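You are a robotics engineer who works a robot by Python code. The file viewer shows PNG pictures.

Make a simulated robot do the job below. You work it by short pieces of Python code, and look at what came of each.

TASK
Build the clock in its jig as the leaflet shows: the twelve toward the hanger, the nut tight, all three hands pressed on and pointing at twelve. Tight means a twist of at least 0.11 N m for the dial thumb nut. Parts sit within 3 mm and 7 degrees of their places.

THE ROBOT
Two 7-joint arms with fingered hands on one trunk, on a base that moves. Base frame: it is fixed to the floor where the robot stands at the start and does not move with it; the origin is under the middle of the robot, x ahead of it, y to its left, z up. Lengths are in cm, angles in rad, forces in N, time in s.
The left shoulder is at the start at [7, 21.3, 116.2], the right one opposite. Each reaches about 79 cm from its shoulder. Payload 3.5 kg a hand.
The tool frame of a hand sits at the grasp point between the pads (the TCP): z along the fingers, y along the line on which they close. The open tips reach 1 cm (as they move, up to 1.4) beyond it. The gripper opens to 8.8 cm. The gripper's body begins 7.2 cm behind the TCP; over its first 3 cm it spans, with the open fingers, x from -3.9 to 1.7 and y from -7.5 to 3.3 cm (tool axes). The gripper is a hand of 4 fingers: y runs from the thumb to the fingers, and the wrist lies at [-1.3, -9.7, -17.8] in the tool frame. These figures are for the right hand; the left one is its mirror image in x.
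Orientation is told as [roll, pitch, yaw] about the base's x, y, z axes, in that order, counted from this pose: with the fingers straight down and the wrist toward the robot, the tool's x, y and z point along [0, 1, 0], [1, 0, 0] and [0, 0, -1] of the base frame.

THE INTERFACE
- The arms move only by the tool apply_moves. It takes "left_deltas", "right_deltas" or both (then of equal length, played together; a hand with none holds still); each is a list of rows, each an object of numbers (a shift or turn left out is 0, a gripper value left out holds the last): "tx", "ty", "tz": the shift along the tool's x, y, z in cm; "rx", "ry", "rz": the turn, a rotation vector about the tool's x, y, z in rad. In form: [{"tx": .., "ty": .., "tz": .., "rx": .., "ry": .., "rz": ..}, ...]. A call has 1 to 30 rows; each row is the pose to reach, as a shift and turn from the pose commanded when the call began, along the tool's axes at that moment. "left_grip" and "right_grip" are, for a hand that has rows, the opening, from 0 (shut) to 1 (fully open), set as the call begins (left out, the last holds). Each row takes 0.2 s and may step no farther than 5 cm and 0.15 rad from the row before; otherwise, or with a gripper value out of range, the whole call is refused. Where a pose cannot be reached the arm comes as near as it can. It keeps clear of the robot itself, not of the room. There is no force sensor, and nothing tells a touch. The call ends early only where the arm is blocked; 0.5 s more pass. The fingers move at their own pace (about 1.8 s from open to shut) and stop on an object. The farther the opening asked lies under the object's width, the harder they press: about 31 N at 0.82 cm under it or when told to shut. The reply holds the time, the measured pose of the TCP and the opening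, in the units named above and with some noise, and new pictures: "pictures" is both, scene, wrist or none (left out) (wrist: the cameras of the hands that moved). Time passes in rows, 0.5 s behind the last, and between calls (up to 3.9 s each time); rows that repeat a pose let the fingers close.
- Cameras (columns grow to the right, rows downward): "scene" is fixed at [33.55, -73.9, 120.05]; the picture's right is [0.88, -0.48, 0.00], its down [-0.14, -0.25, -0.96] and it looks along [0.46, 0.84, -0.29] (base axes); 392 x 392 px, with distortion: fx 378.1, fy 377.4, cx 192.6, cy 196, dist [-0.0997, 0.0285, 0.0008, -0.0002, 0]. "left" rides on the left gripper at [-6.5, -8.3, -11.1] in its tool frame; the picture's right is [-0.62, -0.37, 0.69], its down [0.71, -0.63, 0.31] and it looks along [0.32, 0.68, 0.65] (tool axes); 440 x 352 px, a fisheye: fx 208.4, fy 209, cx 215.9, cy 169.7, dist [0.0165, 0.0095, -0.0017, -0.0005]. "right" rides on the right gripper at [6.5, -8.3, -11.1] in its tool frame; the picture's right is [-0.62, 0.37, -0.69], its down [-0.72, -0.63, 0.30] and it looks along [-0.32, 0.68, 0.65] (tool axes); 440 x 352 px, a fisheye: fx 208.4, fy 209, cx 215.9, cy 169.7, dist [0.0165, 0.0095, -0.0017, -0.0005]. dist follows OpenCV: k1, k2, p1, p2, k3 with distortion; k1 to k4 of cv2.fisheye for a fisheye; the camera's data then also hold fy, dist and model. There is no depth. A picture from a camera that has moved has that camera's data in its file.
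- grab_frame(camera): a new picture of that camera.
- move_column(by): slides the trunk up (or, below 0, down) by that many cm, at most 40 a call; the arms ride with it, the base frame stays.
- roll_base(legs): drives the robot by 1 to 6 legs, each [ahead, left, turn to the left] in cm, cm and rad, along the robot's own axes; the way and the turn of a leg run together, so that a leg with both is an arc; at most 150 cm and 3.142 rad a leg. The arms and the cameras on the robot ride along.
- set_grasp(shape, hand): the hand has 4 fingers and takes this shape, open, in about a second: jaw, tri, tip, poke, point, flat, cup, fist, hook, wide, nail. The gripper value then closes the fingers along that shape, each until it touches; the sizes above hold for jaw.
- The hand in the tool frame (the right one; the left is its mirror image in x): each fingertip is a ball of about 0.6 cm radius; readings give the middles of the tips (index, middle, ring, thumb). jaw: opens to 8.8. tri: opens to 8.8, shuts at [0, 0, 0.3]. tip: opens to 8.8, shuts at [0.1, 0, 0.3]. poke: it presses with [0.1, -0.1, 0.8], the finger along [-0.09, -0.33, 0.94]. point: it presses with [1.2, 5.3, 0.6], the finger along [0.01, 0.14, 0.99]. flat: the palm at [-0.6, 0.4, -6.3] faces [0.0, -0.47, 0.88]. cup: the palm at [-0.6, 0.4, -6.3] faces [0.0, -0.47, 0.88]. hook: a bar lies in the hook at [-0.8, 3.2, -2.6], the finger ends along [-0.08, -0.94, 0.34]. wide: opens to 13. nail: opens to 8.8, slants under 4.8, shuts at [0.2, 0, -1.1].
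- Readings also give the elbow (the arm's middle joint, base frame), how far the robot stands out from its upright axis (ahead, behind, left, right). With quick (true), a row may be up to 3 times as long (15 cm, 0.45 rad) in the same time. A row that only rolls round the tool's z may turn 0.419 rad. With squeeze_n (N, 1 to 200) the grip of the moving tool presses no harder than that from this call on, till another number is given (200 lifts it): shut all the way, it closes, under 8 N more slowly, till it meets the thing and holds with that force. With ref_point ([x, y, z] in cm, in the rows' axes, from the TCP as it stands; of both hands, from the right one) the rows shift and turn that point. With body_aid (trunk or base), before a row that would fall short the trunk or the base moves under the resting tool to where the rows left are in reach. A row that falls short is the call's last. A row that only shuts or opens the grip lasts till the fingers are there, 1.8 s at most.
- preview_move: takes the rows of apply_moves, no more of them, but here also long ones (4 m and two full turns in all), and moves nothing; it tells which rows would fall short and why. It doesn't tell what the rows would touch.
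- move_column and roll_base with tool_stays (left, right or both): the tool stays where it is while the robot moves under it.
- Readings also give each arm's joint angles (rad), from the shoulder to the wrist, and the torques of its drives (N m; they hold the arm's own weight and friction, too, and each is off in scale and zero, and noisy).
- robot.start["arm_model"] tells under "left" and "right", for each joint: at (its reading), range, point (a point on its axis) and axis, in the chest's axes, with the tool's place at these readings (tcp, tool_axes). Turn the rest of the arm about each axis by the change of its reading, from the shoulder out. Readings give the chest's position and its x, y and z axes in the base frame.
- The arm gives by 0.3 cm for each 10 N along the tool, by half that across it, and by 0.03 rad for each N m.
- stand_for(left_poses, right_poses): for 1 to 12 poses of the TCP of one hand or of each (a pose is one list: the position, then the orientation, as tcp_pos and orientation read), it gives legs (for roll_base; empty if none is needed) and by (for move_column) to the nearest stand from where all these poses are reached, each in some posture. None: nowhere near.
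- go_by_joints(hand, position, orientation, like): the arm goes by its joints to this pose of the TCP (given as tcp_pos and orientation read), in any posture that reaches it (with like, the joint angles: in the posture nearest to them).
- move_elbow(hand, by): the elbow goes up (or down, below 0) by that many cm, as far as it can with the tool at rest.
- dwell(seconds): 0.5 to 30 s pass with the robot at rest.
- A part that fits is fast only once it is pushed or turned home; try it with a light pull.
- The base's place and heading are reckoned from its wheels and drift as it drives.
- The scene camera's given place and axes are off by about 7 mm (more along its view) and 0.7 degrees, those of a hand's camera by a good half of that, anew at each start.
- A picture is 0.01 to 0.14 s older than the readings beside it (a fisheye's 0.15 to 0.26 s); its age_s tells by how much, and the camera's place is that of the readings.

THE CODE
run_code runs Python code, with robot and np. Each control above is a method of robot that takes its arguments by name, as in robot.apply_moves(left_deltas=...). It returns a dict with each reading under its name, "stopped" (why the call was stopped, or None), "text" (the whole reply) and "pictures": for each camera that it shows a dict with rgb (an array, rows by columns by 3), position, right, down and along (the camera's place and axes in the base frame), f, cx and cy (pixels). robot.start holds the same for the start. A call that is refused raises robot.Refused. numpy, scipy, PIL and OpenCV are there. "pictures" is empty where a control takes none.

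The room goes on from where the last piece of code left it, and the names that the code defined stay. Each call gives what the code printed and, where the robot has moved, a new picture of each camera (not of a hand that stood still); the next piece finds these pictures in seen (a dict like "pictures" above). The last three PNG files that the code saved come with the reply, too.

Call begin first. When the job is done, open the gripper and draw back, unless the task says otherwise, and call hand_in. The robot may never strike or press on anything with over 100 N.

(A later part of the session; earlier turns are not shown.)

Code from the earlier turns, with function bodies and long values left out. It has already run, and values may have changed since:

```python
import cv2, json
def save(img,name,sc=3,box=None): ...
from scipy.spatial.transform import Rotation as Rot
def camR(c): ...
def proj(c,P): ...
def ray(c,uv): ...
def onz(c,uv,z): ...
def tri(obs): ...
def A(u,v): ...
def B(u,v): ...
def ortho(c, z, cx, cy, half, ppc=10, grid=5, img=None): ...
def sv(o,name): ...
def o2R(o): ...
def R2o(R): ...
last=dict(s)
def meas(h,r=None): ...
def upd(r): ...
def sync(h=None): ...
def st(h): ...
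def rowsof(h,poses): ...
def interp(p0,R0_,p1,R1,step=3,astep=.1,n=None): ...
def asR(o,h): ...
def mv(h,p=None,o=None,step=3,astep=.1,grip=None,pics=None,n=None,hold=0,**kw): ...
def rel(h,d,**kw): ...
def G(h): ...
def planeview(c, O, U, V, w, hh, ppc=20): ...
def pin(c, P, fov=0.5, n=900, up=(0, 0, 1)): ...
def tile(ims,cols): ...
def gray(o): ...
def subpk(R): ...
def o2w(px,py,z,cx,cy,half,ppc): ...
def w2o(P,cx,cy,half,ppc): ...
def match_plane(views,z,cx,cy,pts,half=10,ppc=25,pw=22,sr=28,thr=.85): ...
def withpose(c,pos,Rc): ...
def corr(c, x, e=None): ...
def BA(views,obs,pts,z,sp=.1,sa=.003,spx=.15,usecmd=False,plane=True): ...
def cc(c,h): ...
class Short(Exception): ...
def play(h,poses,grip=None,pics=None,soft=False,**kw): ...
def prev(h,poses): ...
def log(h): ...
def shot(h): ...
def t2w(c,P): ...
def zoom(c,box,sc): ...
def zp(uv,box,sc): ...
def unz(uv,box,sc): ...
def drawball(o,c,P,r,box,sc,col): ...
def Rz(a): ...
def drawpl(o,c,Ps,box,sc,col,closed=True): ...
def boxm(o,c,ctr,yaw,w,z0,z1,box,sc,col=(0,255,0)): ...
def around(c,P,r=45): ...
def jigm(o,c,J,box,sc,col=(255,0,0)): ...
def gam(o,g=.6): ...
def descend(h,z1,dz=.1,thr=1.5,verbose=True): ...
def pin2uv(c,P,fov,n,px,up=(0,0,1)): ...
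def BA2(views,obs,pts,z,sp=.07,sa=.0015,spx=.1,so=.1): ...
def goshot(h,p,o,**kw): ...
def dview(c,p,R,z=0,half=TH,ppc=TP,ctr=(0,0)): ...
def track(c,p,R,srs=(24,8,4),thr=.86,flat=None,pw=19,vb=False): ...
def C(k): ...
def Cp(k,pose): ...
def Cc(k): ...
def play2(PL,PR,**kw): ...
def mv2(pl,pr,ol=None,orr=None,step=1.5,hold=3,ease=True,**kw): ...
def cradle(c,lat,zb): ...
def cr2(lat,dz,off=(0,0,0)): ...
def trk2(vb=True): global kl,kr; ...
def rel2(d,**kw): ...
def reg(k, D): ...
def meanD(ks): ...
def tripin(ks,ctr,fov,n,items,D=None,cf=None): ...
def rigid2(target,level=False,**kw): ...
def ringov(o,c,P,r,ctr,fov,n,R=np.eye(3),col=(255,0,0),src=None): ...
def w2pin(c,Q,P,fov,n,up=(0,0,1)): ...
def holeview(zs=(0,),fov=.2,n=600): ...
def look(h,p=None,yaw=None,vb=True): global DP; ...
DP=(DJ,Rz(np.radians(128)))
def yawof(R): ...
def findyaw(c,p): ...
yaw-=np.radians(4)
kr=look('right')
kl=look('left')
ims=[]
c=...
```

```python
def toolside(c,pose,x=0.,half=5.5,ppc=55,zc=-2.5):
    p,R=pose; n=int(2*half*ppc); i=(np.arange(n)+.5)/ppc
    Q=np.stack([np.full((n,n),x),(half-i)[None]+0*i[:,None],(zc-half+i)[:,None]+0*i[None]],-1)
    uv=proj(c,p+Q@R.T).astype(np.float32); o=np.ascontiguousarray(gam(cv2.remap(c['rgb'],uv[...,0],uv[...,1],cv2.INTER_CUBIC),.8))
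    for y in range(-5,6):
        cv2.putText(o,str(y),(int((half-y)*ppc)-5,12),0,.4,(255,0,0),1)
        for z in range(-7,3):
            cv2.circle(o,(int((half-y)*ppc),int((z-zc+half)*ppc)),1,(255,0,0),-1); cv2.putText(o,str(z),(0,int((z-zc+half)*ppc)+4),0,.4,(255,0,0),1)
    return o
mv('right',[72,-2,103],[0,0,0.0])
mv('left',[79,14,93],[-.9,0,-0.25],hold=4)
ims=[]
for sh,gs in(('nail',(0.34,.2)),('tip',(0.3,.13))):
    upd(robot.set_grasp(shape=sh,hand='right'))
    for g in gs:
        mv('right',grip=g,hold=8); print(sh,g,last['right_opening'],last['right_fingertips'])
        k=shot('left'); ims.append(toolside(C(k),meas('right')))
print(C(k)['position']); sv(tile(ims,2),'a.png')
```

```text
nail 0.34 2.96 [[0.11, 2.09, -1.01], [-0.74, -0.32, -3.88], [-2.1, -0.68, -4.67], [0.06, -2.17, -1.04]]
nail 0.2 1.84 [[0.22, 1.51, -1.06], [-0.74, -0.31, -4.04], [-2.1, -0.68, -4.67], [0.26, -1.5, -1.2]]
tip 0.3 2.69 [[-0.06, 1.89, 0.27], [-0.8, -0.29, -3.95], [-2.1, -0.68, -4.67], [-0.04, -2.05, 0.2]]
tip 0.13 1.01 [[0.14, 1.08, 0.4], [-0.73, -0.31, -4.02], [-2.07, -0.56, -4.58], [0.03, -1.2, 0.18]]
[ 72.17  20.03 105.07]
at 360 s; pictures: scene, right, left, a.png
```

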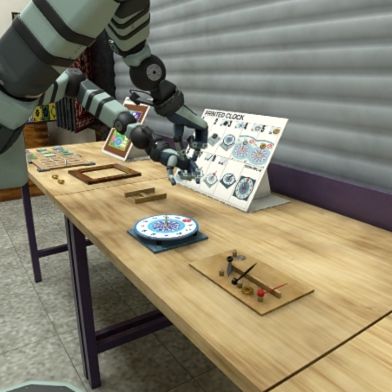

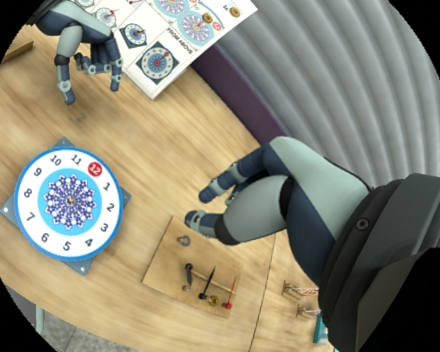

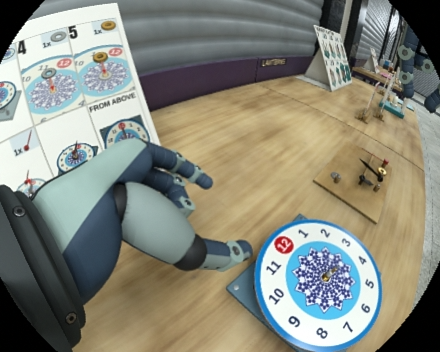

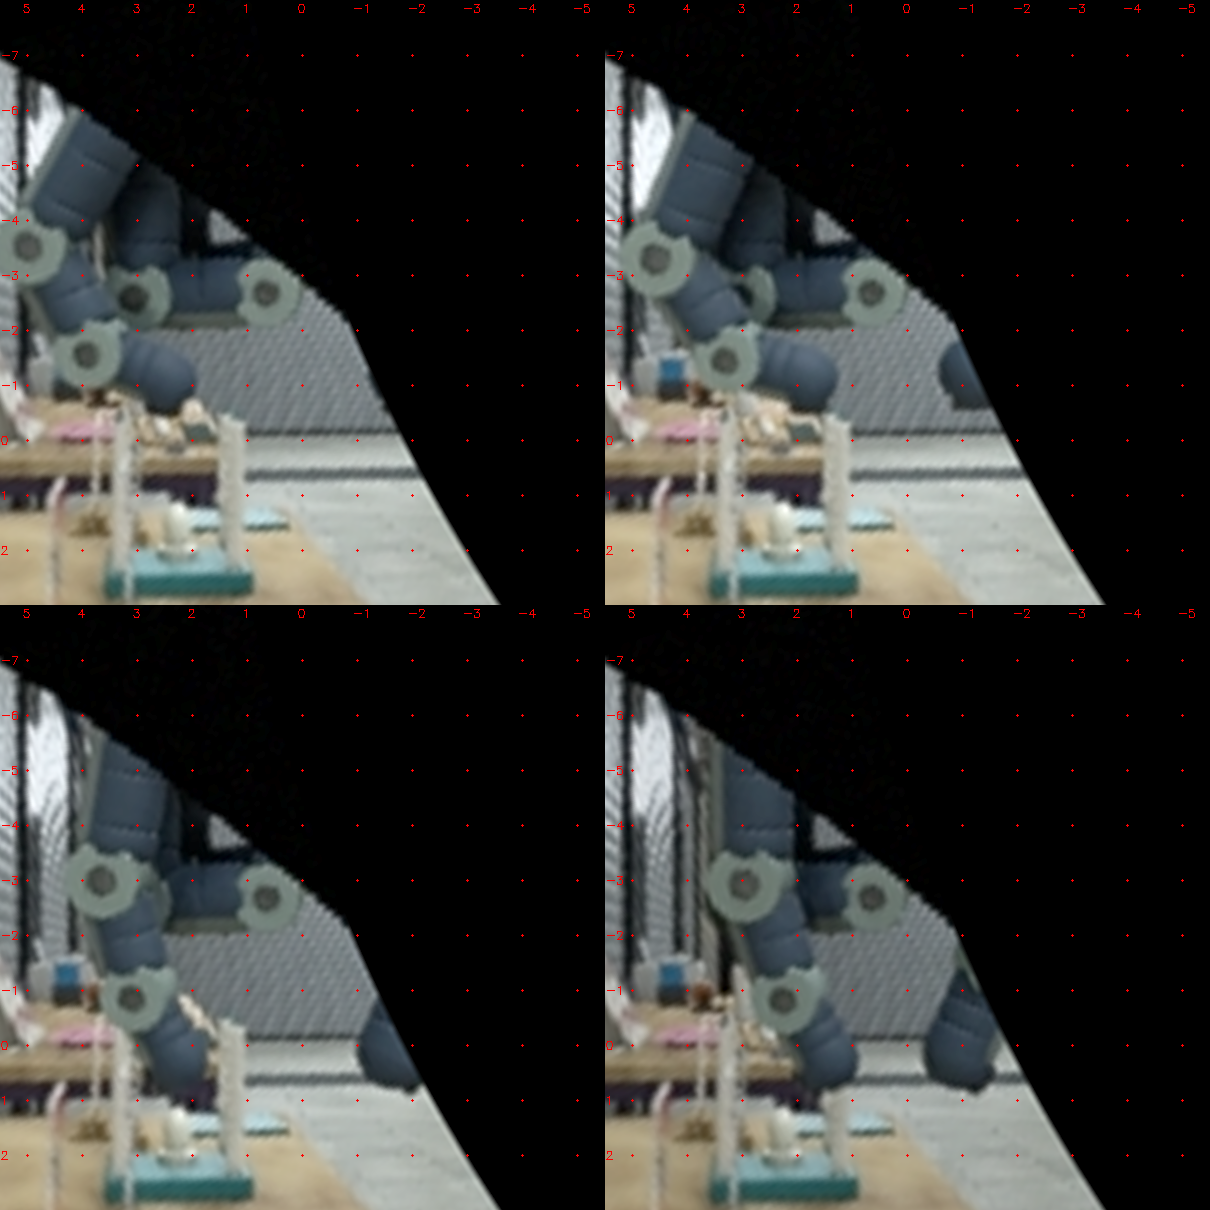

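```python
mv('left',[72,24,97],[0,0,0]); mv('right',[76,-16,94],[0,0,0])
VB2=[]
for p,o in [([77,-25,88],[0,0,0]),([77,-26,88],[0,-.45,0]),([78,-19,88],[0,0,1.0]),([74,-16,88],[0,0,2.0]),([73,-27,88],[0,0,-.8]),([76,-19,88],[.6,0,.3]),([74,-28,89],[-.35,0,0])]:
    c=goshot('right',p,o)
    if c: VB2.append(c)
sv(tile([ortho(C(c),83.3,74.5,-21.3,10,20,2) for c in VB2],3),'a.png')
```

```text
at 388 s; pictures: scene, right, left, a.png
```

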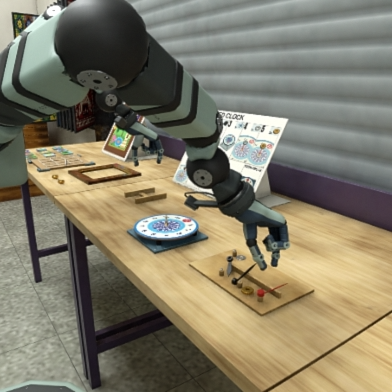

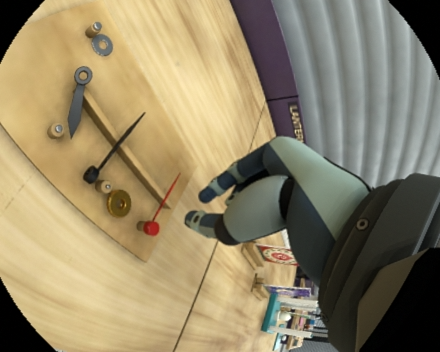

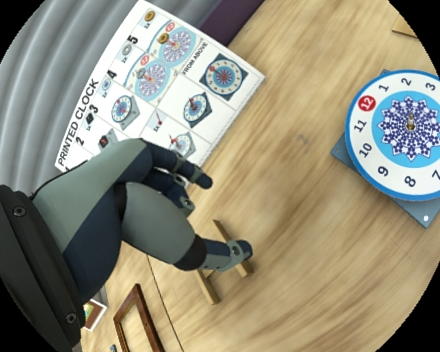

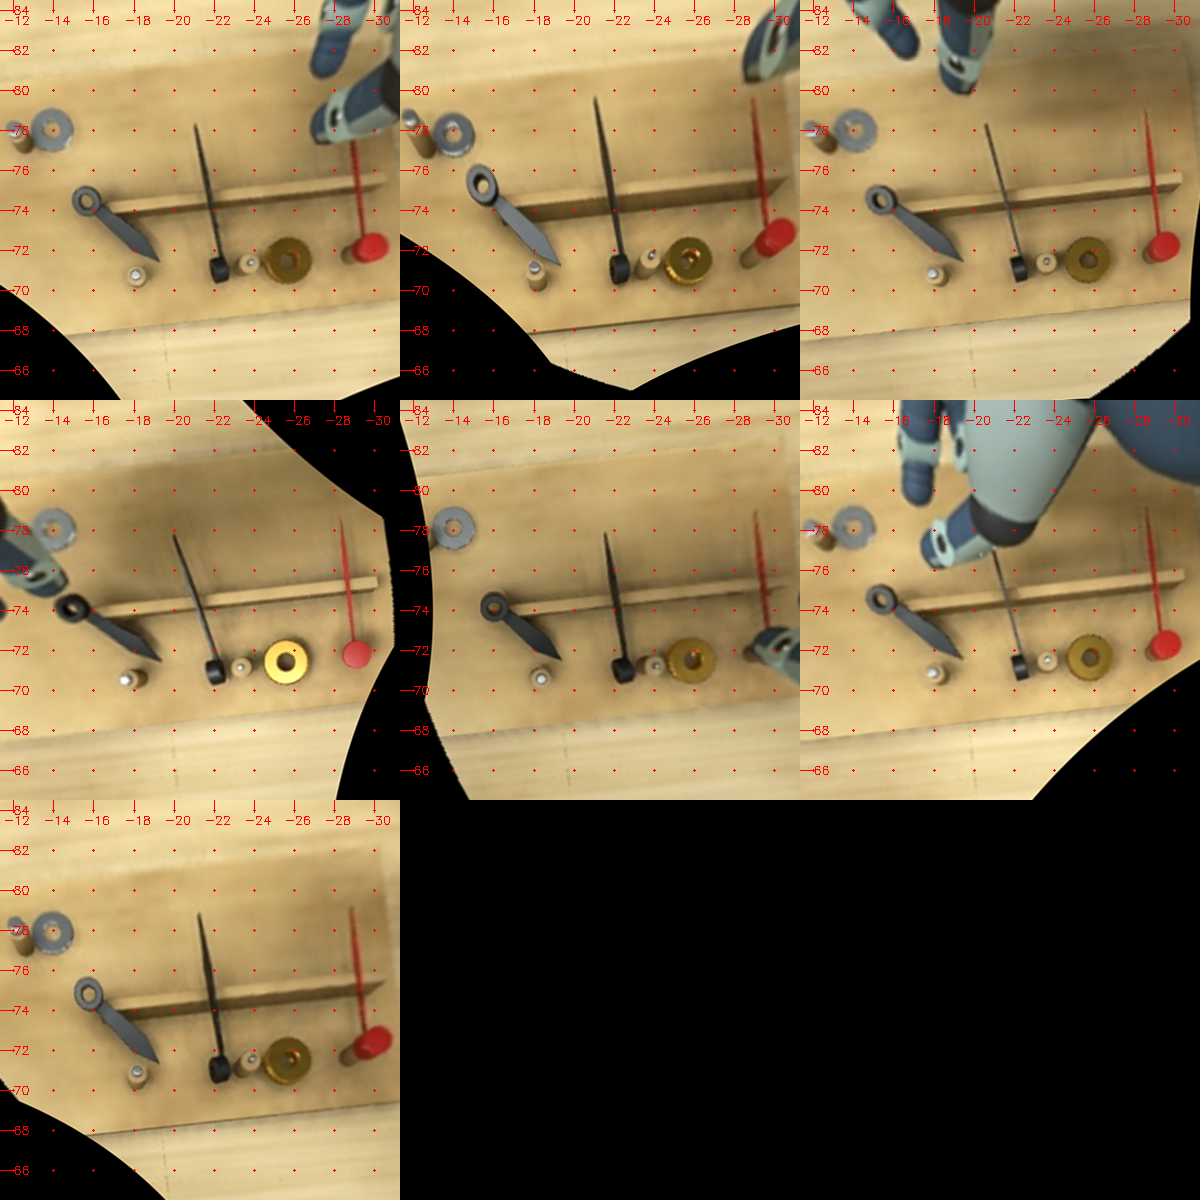

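```python
names='washer hourhub hourtip mintip minhub hourpin minpin nut red wpin redtip'.split(); N=None
D=[[(52,130),(86,200),(160,262),(195,124),(219,270),(135,275),(250,261),(288,259),(373,246),(13,130),N],
[(454,133),(482,183),(561,267),(595,96),(620,269),(534,267),(652,255),(690,258),(778,234),(411,119),(752,96)],
[(855,129),(880,199),(963,262),(985,123),(1019,269),(932,273),(1046,261),(1088,259),(1165,245),(811,128),(1145,110)],
[(54,528),(71,607),(161,661),(174,534),(215,672),(124,679),(239,667),(286,661),(357,653),N,(341,515)],
[(454,528),(494,606),(561,660),(605,532),(623,670),(541,679),(657,666),(692,661),N,N,(755,510)],
[(854,526),(880,598),(962,659),N,(1020,667),(932,673),(1047,659),(1089,657),(1167,644),(811,526),(1146,507)],
[(53,932),(88,993),(159,1064),(199,912),(219,1069),(137,1071),(252,1058),(289,1059),(375,1041),(15,924),(351,905)]]
CB=[C(c) for c in VB2]
obsB=[(i,j,proj(CB[i],o2w(u[0]%400,u[1]%400,83.3,74.5,-21.3,10,20))) for i in range(7) for j,u in enumerate(D[i]) if u]
PB={}
for j,n in enumerate(names):
    PB[n],e=tri([(CB[i],u) for i,jj,u in obsB if jj==j]); print(n,PB[n],e)
sv(gam(tile([pin(c,[72.8,-17.3,83.9],.42,420) for c in CB[:6]],3),.6),'a.png')
sv(gam(tile([pin(c,[71.3,-23.5,83.3],.5,420) for c in CB[:4]+CB[4:5]+CB[6:]],3),.6),'b.png')
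```

```text
washer [ 78.18 -13.9   83.03] [0.8, 0.4, 0.3, 0.6, 1.0, 1.1, 0.7]
hourhub [ 73.92 -15.98  84.81] [0.7, 0.5, 0.4, 0.6, 1.3, 1.3, 0.9]
hourtip [ 71.45 -19.35  82.95] [0.3, 1.6, 0.7, 1.4, 1.1, 1.5, 0.7]
mintip [ 77.04 -20.85  85.33] [0.5, 0.4, 0.1, 0.5, 1.6, 0.5]
minhub [ 70.95 -22.26  83.59] [0.7, 1.3, 0.4, 1.5, 1.3, 1.8, 1.0]
hourpin [ 70.59 -18.18  84.32] [0.8, 1.2, 1.0, 1.1, 1.2, 1.1, 0.8]
minpin [ 71.2  -23.57  84.31] [0.8, 1.8, 0.1, 1.5, 1.5, 1.9, 0.9]
nut [ 71.46 -25.68  83.57] [0.8, 0.7, 0.1, 0.7, 1.0, 1.5, 0.7]
red [ 71.86 -29.06  84.61] [0.3, 0.5, 0.4, 1.6, 2.2, 0.8]
wpin [ 77.7  -12.3   83.96] [1.3, 0.2, 0.3, 1.0, 0.4]
redtip [ 78.47 -28.29  84.19] [0.7, 0.9, 1.7, 1.3, 1.3, 0.7]
at 388 s; pictures: a.png, b.png
```

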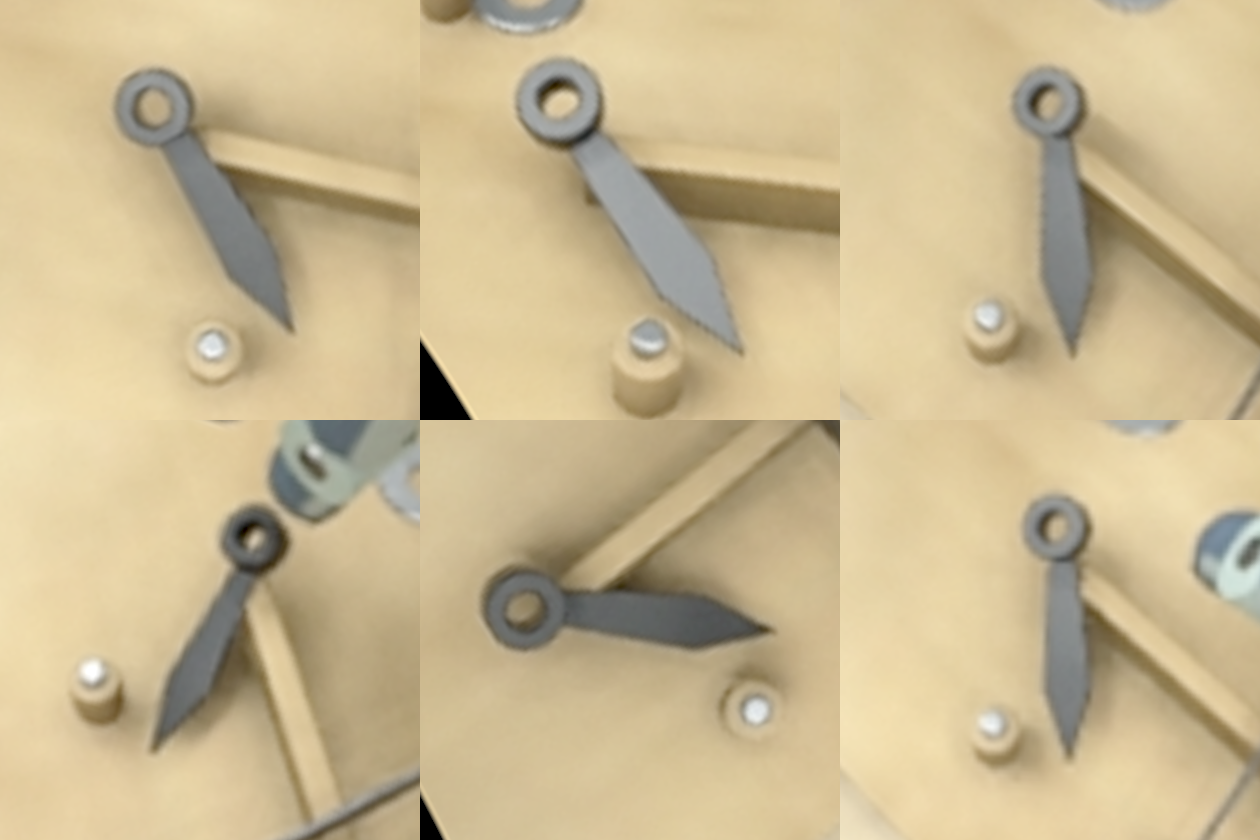

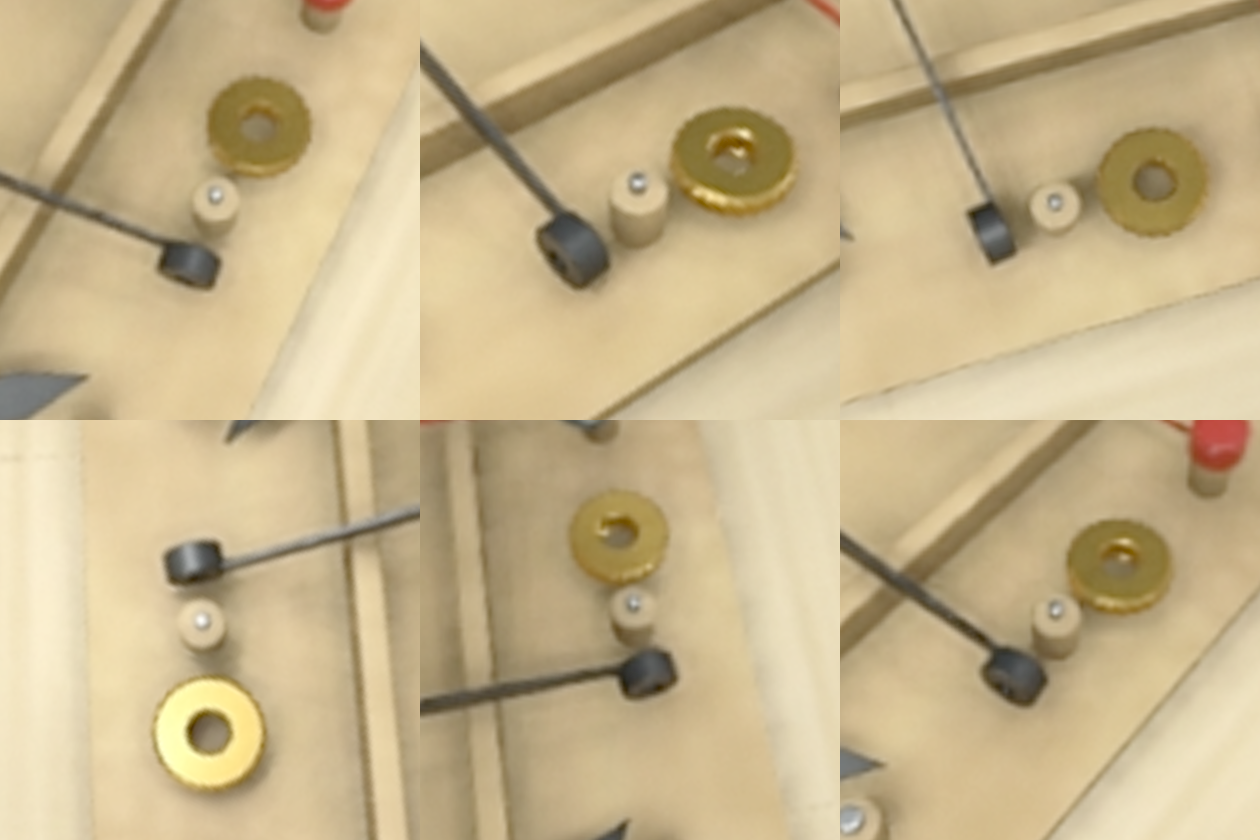

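```python
def circ_o(o,ctr,r,cx,cy,half,ppc,col=(255,0,0)):
    u=w2o(ctr,cx,cy,half,ppc); cv2.circle(o,(int(u[0]*8),int(u[1]*8)),int(r*ppc*8),col,1,cv2.LINE_AA,3)
def oview(k,P,half=2.5,ppc=120,rs=(),g=.8,cf=None,grid=1):
    o=np.ascontiguousarray(gam(ortho((cf or Cc)(k),P[2],P[0],P[1],half,ppc,grid),g))
    for r in rs: circ_o(o,P,r,P[0],P[1],half,ppc)
    return o
mv('right',[78,-14,92],[0,0,.95])
upd(robot.set_grasp(shape='nail',hand='right')); mv('right',grip=.35,hold=8)
W=PB['washer'].copy(); Rw=o2R([0,0,.95])
kA=goshot('right',W+Rw@[-6.0,7.5,0]+[0,0,3],Rw)
mv('right',W+[0,0,4]); kB=goshot('right',W-Rw@[.15,-.04,0]+[0,0,1.5],Rw); print(last['right_opening'],last['right_fingertips'])
sv(tile([oview(k,W,rs=(1.05,.45)) for k in (kA,kB)],2),'a.png')
```

```text
3.11 [[0.1, 2.04, -1.08], [-0.67, -0.27, -3.92], [-2.07, -0.56, -4.58], [0.04, -2.23, -1.17]]
at 400 s; pictures: scene, right, a.png
```

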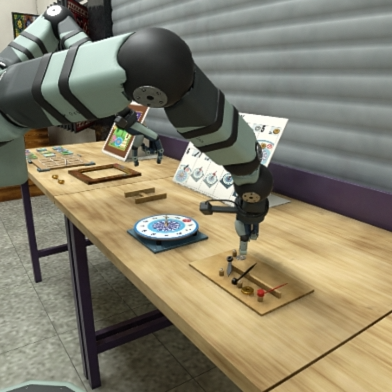

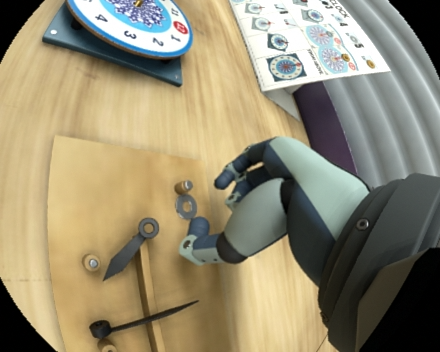

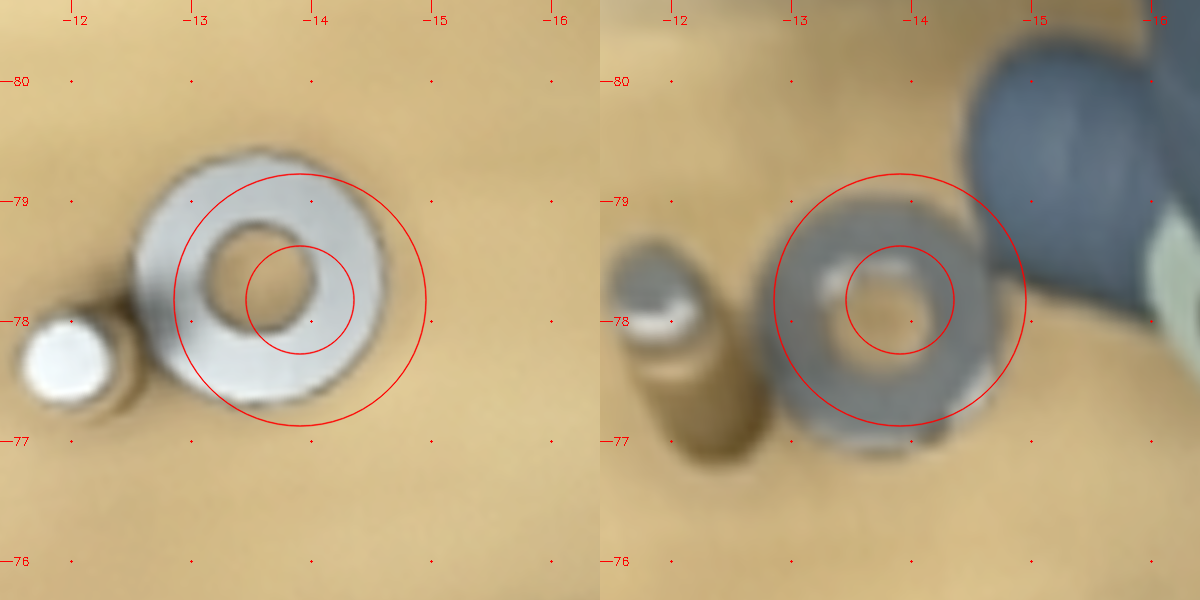

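```python
for k in (kA,kB): print(C(k)['position']-Cc(k)['position'],np.degrees(Rot.from_matrix(camR(C(k)).T@camR(Cc(k))).as_rotvec()))
W=np.array([78.33,-13.6,82.7])
mv('right',W-Rw@[.15,-.06,0]+[0,0,1.5]); mv('right',W-Rw@[.15,-.06,0]+[0,0,.2],step=.5,hold=3); log('right')
kB=shot('right')
def tipsov(o,k,P,half,ppc,idx=(0,3)):
    for Q in k['ft'][list(idx)]:
        w=k['cmd'][0]+k['cmd'][1]@Q; circ_o(o,w,.6,P[0],P[1],half,ppc,(0,255,0))
    return o
sv(tile([tipsov(oview(k,W,half=4,ppc=75,rs=(1.06,.46)),kB,W,4,75) for k in (kA,kB)],2),'a.png')
```

```text
[-0.16 -0.27  0.06] [-0.05 -0.09 -0.22]
[-0.09 -0.14  0.1 ] [ 0.05 -0.06 -0.24]
[ 78.49 -13.64  82.9 ] [-0.14 -0.24  0.06] [0.001, -0.004, -0.004] tq [16.22, -2.27, 3.73, -1.87, -0.65, -0.12, -0.04] ftz [-1.08 -3.92 -4.58 -1.17] op 3.11
at 402 s; pictures: scene, right, a.png
```

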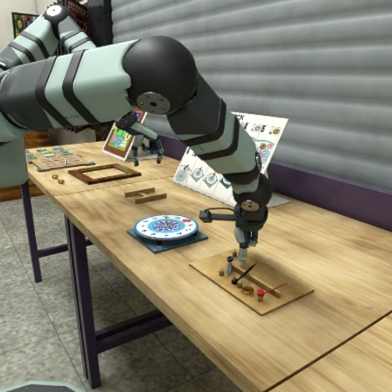

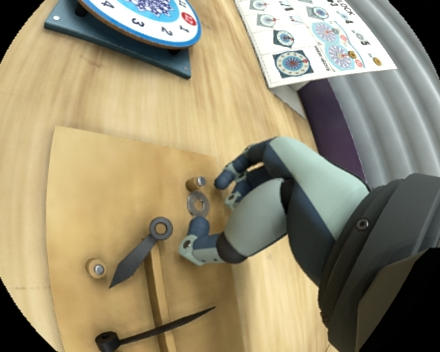

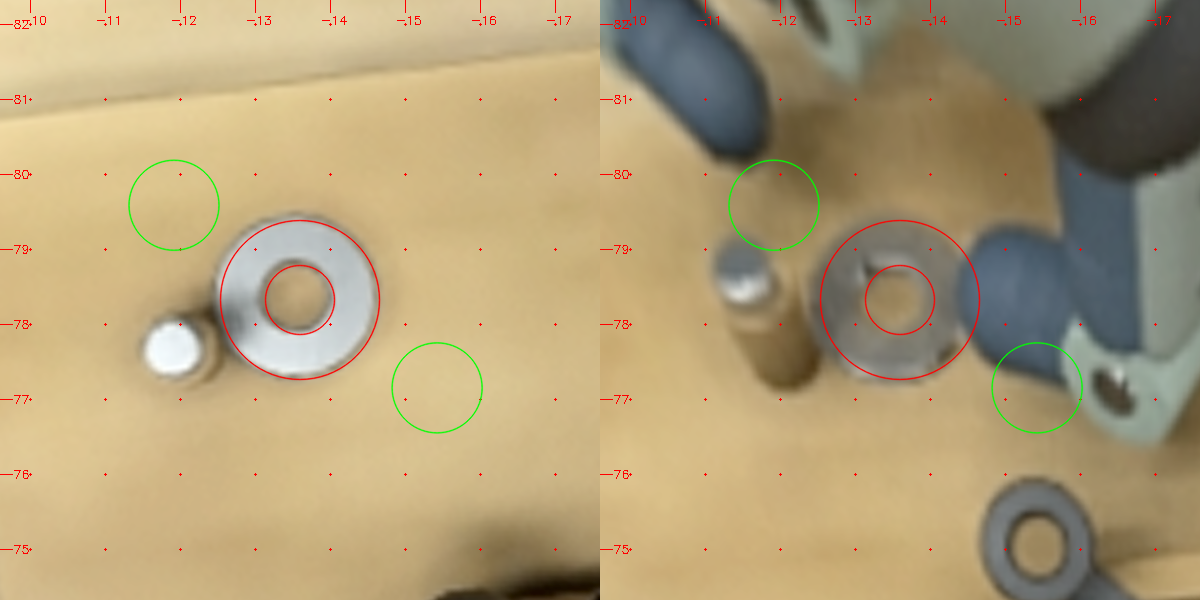

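```python
rel('right',[.03,.05,-.4],step=.3,hold=2); log('right')
descend('right',81.6,.1,1.2)
kB=shot('right'); sv(gam(pin(Cc(kB),W,.55,800),.8),'a.png')
```

```text
[ 78.52 -13.59  82.5 ] [ 0.03 -0.26  0.1 ] [0.001, -0.004, -0.004] tq [16.67, -2.14, 3.68, -1.62, -0.72, -0.02, -0.07] ftz [-1.08 -3.92 -4.58 -1.17] op 3.11
[ 78.52 -13.59  82.4 ] [-0.17 -0.23 -0.07] [0.001, -0.004, -0.004] tq [15.66, -2.82, 3.76, -2.12, -0.71, -0.15, -0.08] ftz [-1.08 -3.92 -4.58 -1.17] op 3.11
[ 78.52 -13.59  82.3 ] [-0.09 -0.26  0.09] [0.001, -0.004, -0.004] tq [15.72, -2.38, 3.66, -2.19, -0.72, -0.23, -0.08] ftz [-1.08 -3.92 -4.58 -1.17] op 3.11
[ 78.52 -13.59  82.2 ] [-0.14 -0.3   0.11] [0.002, -0.003, -0.004] tq [15.76, -2.73, 3.76, -2.15, -0.72, -0.15, -0.07] ftz [-1.08 -3.92 -4.58 -1.17] op 3.11
[ 78.52 -13.59  82.1 ] [-0.14 -0.29  0.21] [0.001, -0.004, -0.004] tq [16.14, -2.49, 3.73, -1.78, -0.67, -0.07, -0.07] ftz [-1.08 -3.92 -4.58 -1.17] op 3.11
[ 78.52 -13.59  82.  ] [ 0.02 -0.1   0.22] [0.001, -0.004, -0.004] tq [15.33, -2.72, 3.62, -2.2, -0.62, -0.15, -0.09] ftz [-1.08 -3.92 -4.58 -1.17] op 3.11
contact at 82.0
at 406 s; pictures: scene, right, a.png
```

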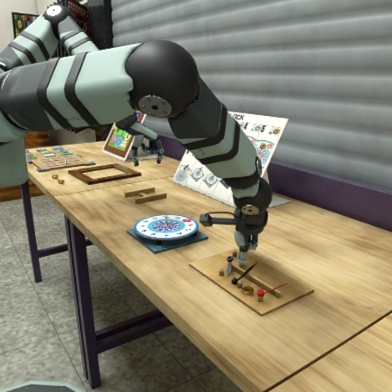

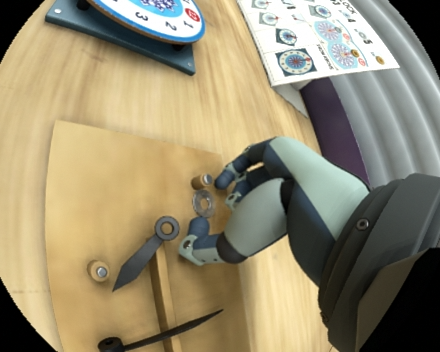

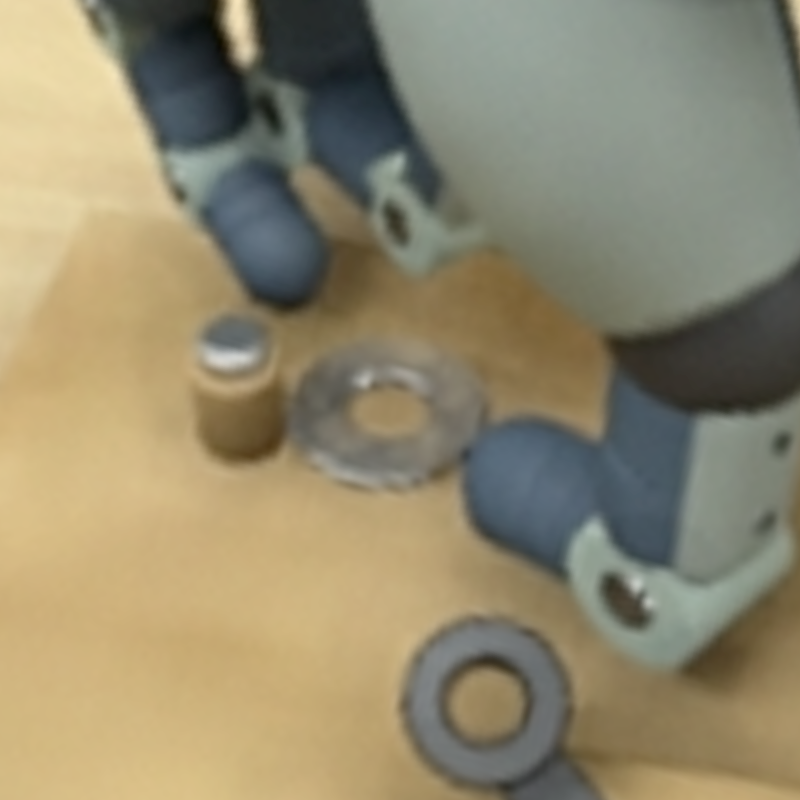

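```python
for i in range(4):
    rel('right',[0,0,-.1],hold=1); log('right')
    if last['right_joint torques'][0]<14.6: break
kB=shot('right'); sv(oview(kB,W,half=4,ppc=100,rs=(1.06,.46)),'a.png')
```

```text
[ 78.52 -13.59  81.9 ] [ 0.03 -0.07  0.27] [0.002, -0.006, -0.004] tq [13.81, -2.08, 3.05, -1.2, -0.35, -0.31, -0.05] ftz [-1.08 -3.92 -4.58 -1.17] op 3.12
at 406 s; pictures: scene, a.png
```

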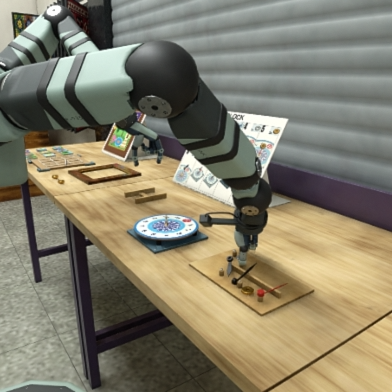

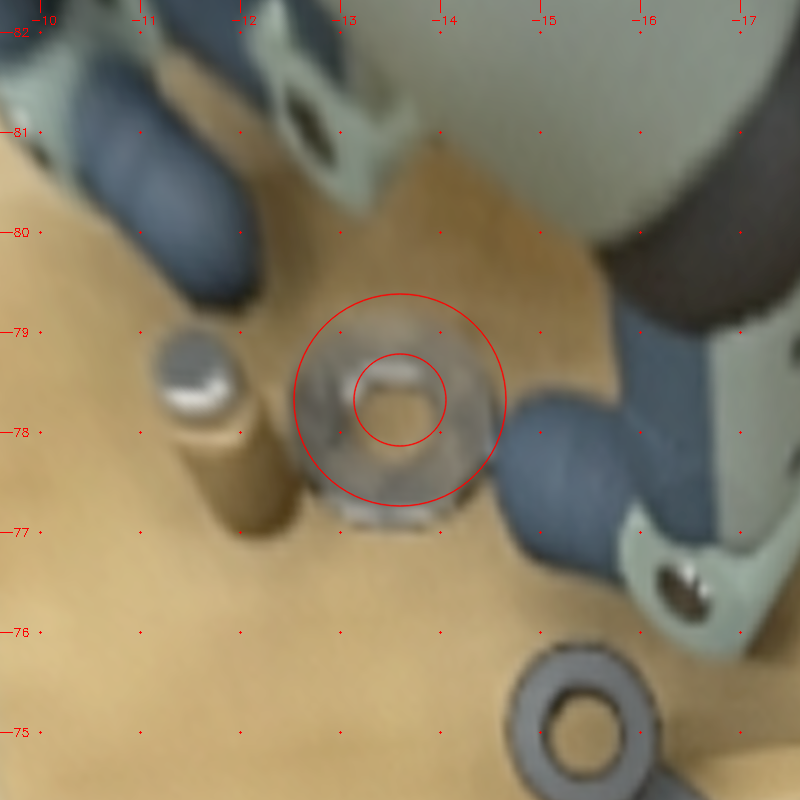

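```python
r=mv('right',grip=0,squeeze_n=5); log('right'); print(last['right_fingertips'])
r=mv('right',hold=5); log('right'); print(last['right_fingertips'])
k1=shot('right')
rel('right',[0,0,3.2],step=.8,hold=3); log('right'); print(last['right_fingertips'])
k2=shot('right')
sv(gam(tile([zoom(k,(160,150,260,270),6) for k in (k1,k2)],2),.8),'a.png')
```

```text
[ 78.52 -13.59  81.9 ] [ 0.03 -0.12  0.21] [0.003, -0.005, -0.004] tq [13.91, -2.23, 2.9, -1.52, -0.18, -0.02, -0.1] ftz [-1.1  -4.01 -4.58 -1.16] op 2.26
[[0.17, 1.52, -1.1], [-0.71, -0.34, -4.01], [-2.07, -0.56, -4.58], [0.05, -1.69, -1.16]]
[ 78.52 -13.59  81.9 ] [-0.03 -0.26  0.27] [0.001, -0.003, -0.004] tq [13.81, -2.47, 2.83, -1.09, -0.28, -0.18, -0.06] ftz [-1.07 -4.85 -5.2  -1.04] op 1.69
[[0.34, 1.25, -1.07], [-0.71, -0.26, -4.85], [-2.14, -0.51, -5.2], [0.2, -1.61, -1.04]]
[ 78.52 -13.59  85.1 ] [-0.2  -0.24  0.1 ] [0.002, -0.0, -0.004] tq [15.12, -3.26, 4.09, -2.16, -0.7, -0.12, -0.05] ftz [-1.03 -4.59 -5.19 -1.04] op 1.6
[[0.16, 1.33, -1.03], [-0.69, -0.28, -4.59], [-2.11, -0.49, -5.19], [0.2, -1.61, -1.04]]
at 410 s; pictures: scene, right, a.png
```

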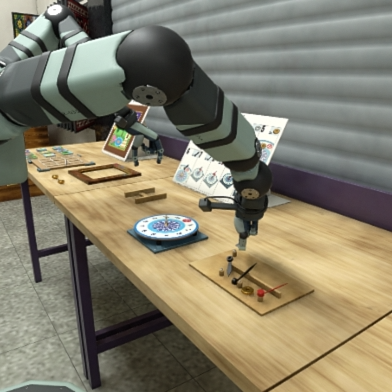

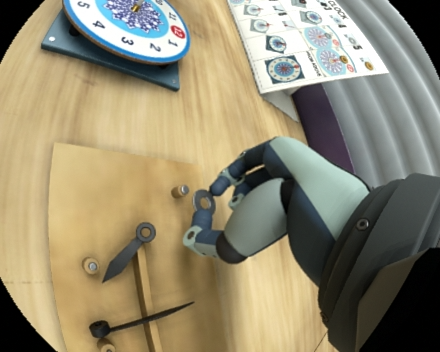

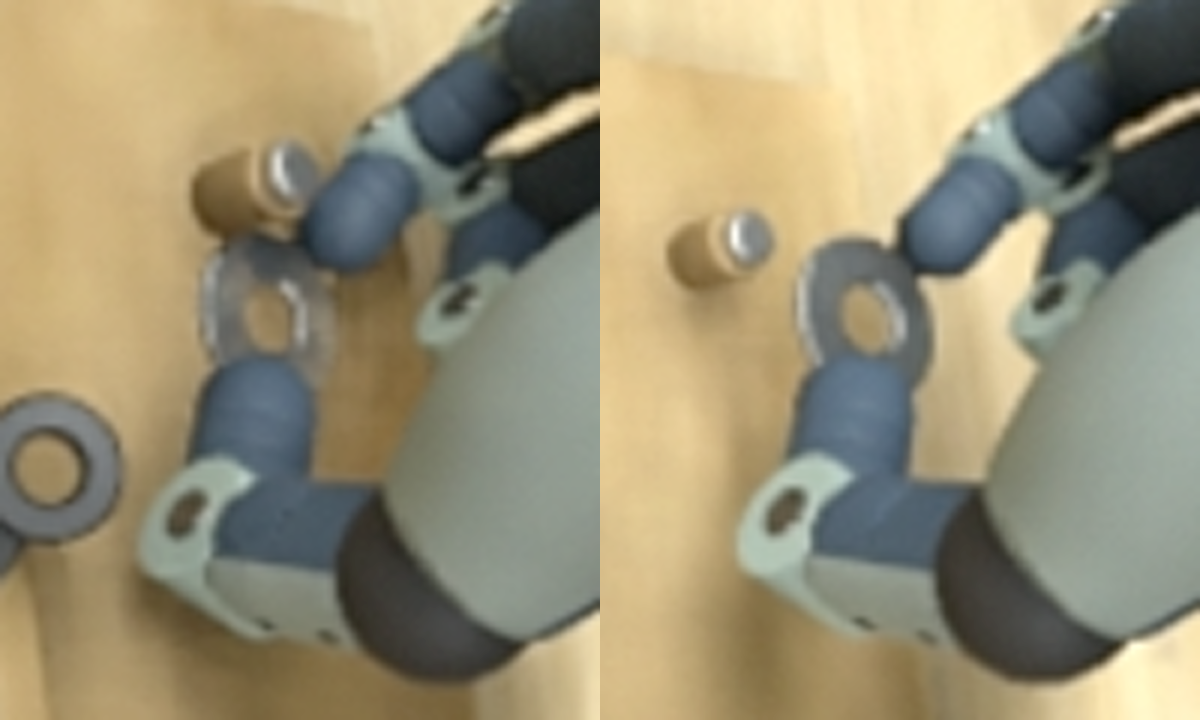

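```python
def campred(h,p,o,T):
    c=Cp(dict(kl if h=='left' else kr),(np.array(p,float),asR(o,h))); d=c['position']-T; R=asR(o,h); wr=np.array(p)+R@[1.3 if h=='left' else -1.3,-9.7,-17.8]
    return 'cam',np.round(c['position'],1).tolist(),'head',round(np.degrees(np.arctan2(d[1],d[0]))),'el',round(np.degrees(np.arcsin(d[2]/np.linalg.norm(d)))),'dist',round(np.linalg.norm(d),1),'px',np.round(proj(c,T)).tolist(),'wrist',np.round(wr).tolist()
T=np.array([69.6,6,86])
for p,o in [([76,19,87],[-.6,-.4,0]),([76,18,87],[-.6,-.4,-.3]),([75,16,88],[-.6,-.3,-.4]),([76,17,87],[-.5,-.5,-.5]),([75,17,87],[-.7,-.2,-.5])]:
    print(p,o,*campred('left',p,o,T),prev('left',[(p,o)])[:30])
mv('right',[76,-10,91],step=2); mv('right',[69.6,6,90],step=2,hold=3)
```

```text
[76, 19, 87] [-0.6, -0.4, 0] cam [63.6, 19.6, 95.6] head 114 el 33 dist 17.7 px [409.0, 177.0] wrist [62.0, 30.0, 96.0] every row is in reach
[76, 18, 87] [-0.6, -0.4, -0.3] cam [64.3, 22.3, 95.6] head 108 el 29 dist 19.6 px [373.0, 160.0] wrist [66.0, 33.0, 96.0] every row is in reach
[75, 16, 88] [-0.6, -0.3, -0.4] cam [64.7, 21.1, 97.8] head 108 el 37 dist 19.8 px [345.0, 174.0] wrist [67.0, 31.0, 98.0] every row is in reach
[76, 17, 87] [-0.5, -0.5, -0.5] cam [64.1, 22.8, 94.3] head 108 el 25 dist 19.5 px [354.0, 145.0] wrist [67.0, 33.0, 96.0] every row is in reach
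[75, 17, 87] [-0.7, -0.2, -0.5] cam [66.8, 23.7, 97.8] head 99 el 33 dist 21.4 px [335.0, 163.0] wrist [70.0, 34.0, 98.0] every row is in reach
at 414 s; pictures: scene, right
```

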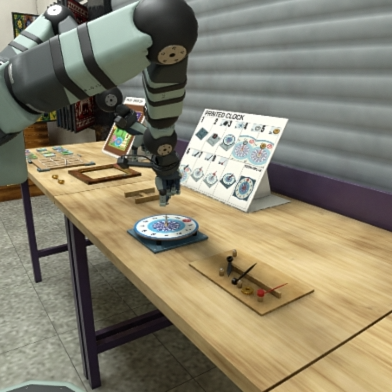

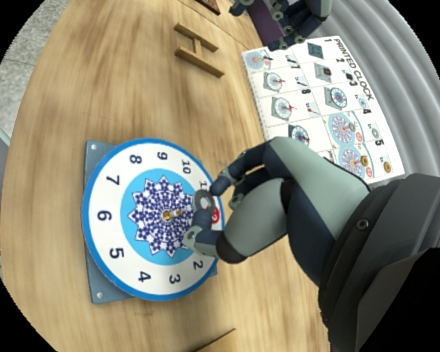

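```python
mv('left',[74,22,93],[-.3,-.3,-.3],grip=.1); mv('left',[76,15.5,87],[-.5,-.5,-.45],hold=3)
mv('right',[69.75,6,88.0],step=1,hold=3)
def indial(k):
    c=Cc(k); p,R=k['D']; return withpose(c,R.T@(c['position']-p),(R.T@camR(c).T).T)
def both(vb=True):
    global kl,kr,DPL,DPR
    kl=shot('left'); kr=shot('right')
    a=track(Cc(kl),*DPL,vb=vb,flat=.02); b=track(Cc(kr),*DPR,vb=vb,flat=.02)
    if a is not None: DPL=a
    if b is not None: DPR=b
    kl['D']=DPL; kr['D']=DPR
    return indial(kl),indial(kr)
def axisview(cs,z=2.,half=2.2,n=620,g=.8,marks=(0,1,2,3,4),rings=()):
    ims=[];VV=[]
    for c in cs:
        P=np.array([0,0,z]); fov=2*np.arctan(half/np.linalg.norm(P-c['position'])); o=np.ascontiguousarray(gam(pin(c,P,fov,n),g)); VV.append((c,P,fov,n))
        for m in marks:
            u=w2pin(c,[0,0,m],P,fov,n); cv2.drawMarker(o,(int(round(u[0])),int(round(u[1]))),(0,255,0),cv2.MARKER_CROSS,7,1)
        for Q,r,*Rr in rings: ringov(o,c,Q,r,P,fov,n,Rr[0] if Rr else np.eye(3))
        ims.append(o)
    global LV; LV=VV
    return tile(ims,len(ims))
def triv(*px):
    P,e=tri([(c,pin2uv(c,P,fov,n,(u[0]%n,u[1]%n))) for (c,P,fov,n),u in zip(LV,px) if u is not None]); return P,e
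DPL=DPR=(np.array([69.6,6,84.9]),Rz(np.radians(6.2)))
cs=both(); print([c['position'] for c in cs]); sv(axisview(cs,2.2,2.6),'a.png')
```

```text
n 27 med px 0.035 pos [69.6   6.01 85.19] rpy [-0.27  0.29  5.99]
n 22 med px 0.05 pos [69.53  6.01 84.83] rpy [-0.25  0.13  6.27]
[array([-4.26, 15.14,  9.2 ]), array([-10.31,  -2.1 ,  14.9 ])]
at 420 s; pictures: scene, right, left, a.png
```

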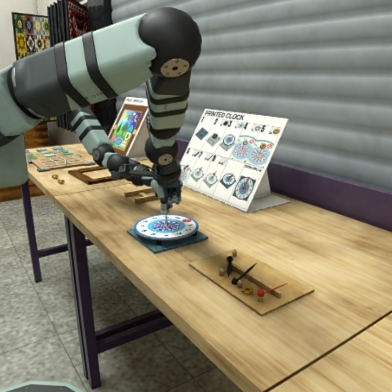

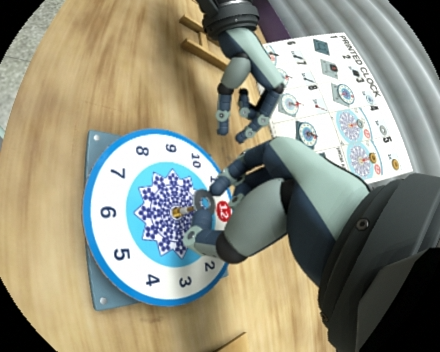

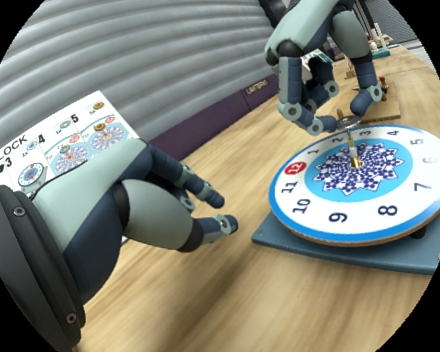

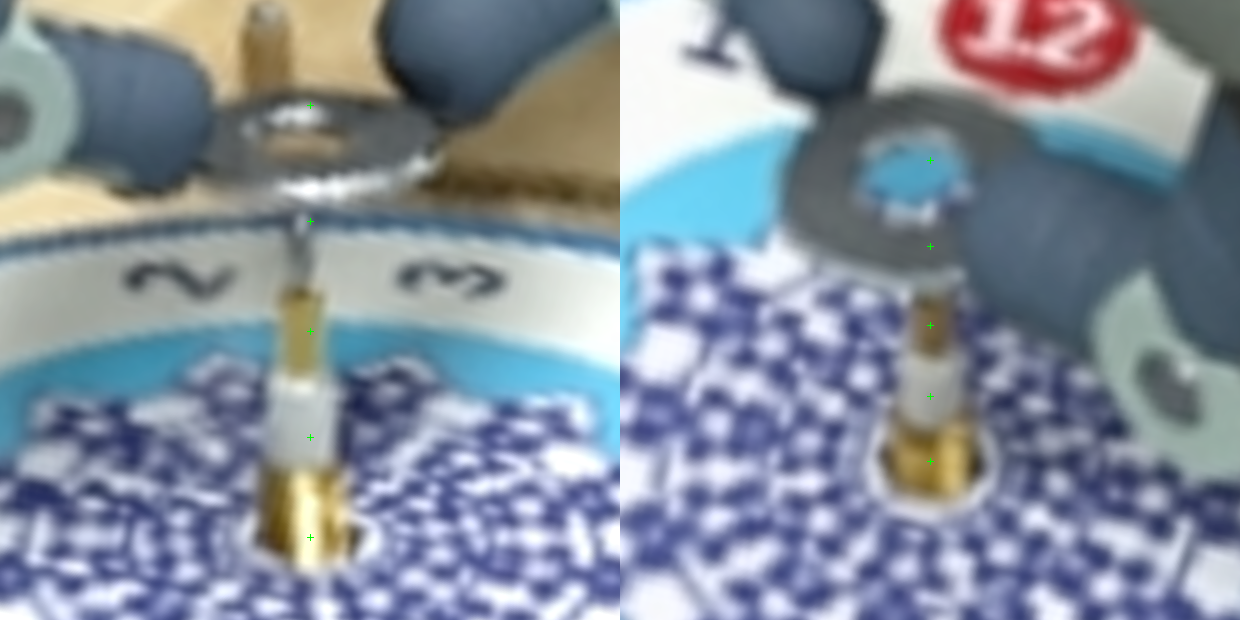

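```python
Wd,e=triv((309,134),(913,170)); print('washer',Wd,e)
print('bush',triv((303,470),(930,425)),'hour',triv((302,388),(931,360)))
SH=np.array([.065,.015,0])
def dmove(d,**kw):
    return rel('right',DPR[1]@np.array(d,float),**kw)
dmove([SH[0]-Wd[0],SH[1]-Wd[1],0],hold=1); dmove([0,0,1.85-Wd[2]],step=.3,hold=3); log('right')
cs=both(); sv(axisview(cs,1.5,2.2,rings=[(SH+[0,0,1.85],1.06),(SH+[0,0,1.85],.46)]),'a.png')
```

```text
washer [-0.01  0.13  3.82] [0.4, 0.5]
bush (array([ 0.02, -0.01,  0.62]), [0.6, 0.6]) hour (array([ 0.06, -0.  ,  1.45]), [0.1, 0.1])
[69.83  5.88 86.03] [-0.12  0.02  0.08] [0.001, -0.002, -0.004] tq [15.54, -1.31, 3.8, -0.74, -0.61, 0.11, -0.05] ftz [-1.03 -4.59 -5.19 -1.13] op 1.61
n 20 med px 0.024 pos [69.6   6.02 85.18] rpy [-0.27  0.28  5.99]
n 17 med px 0.03 pos [69.55  6.06 84.81] rpy [-0.15  0.22  6.29]
at 422 s; pictures: scene, right, a.png
```

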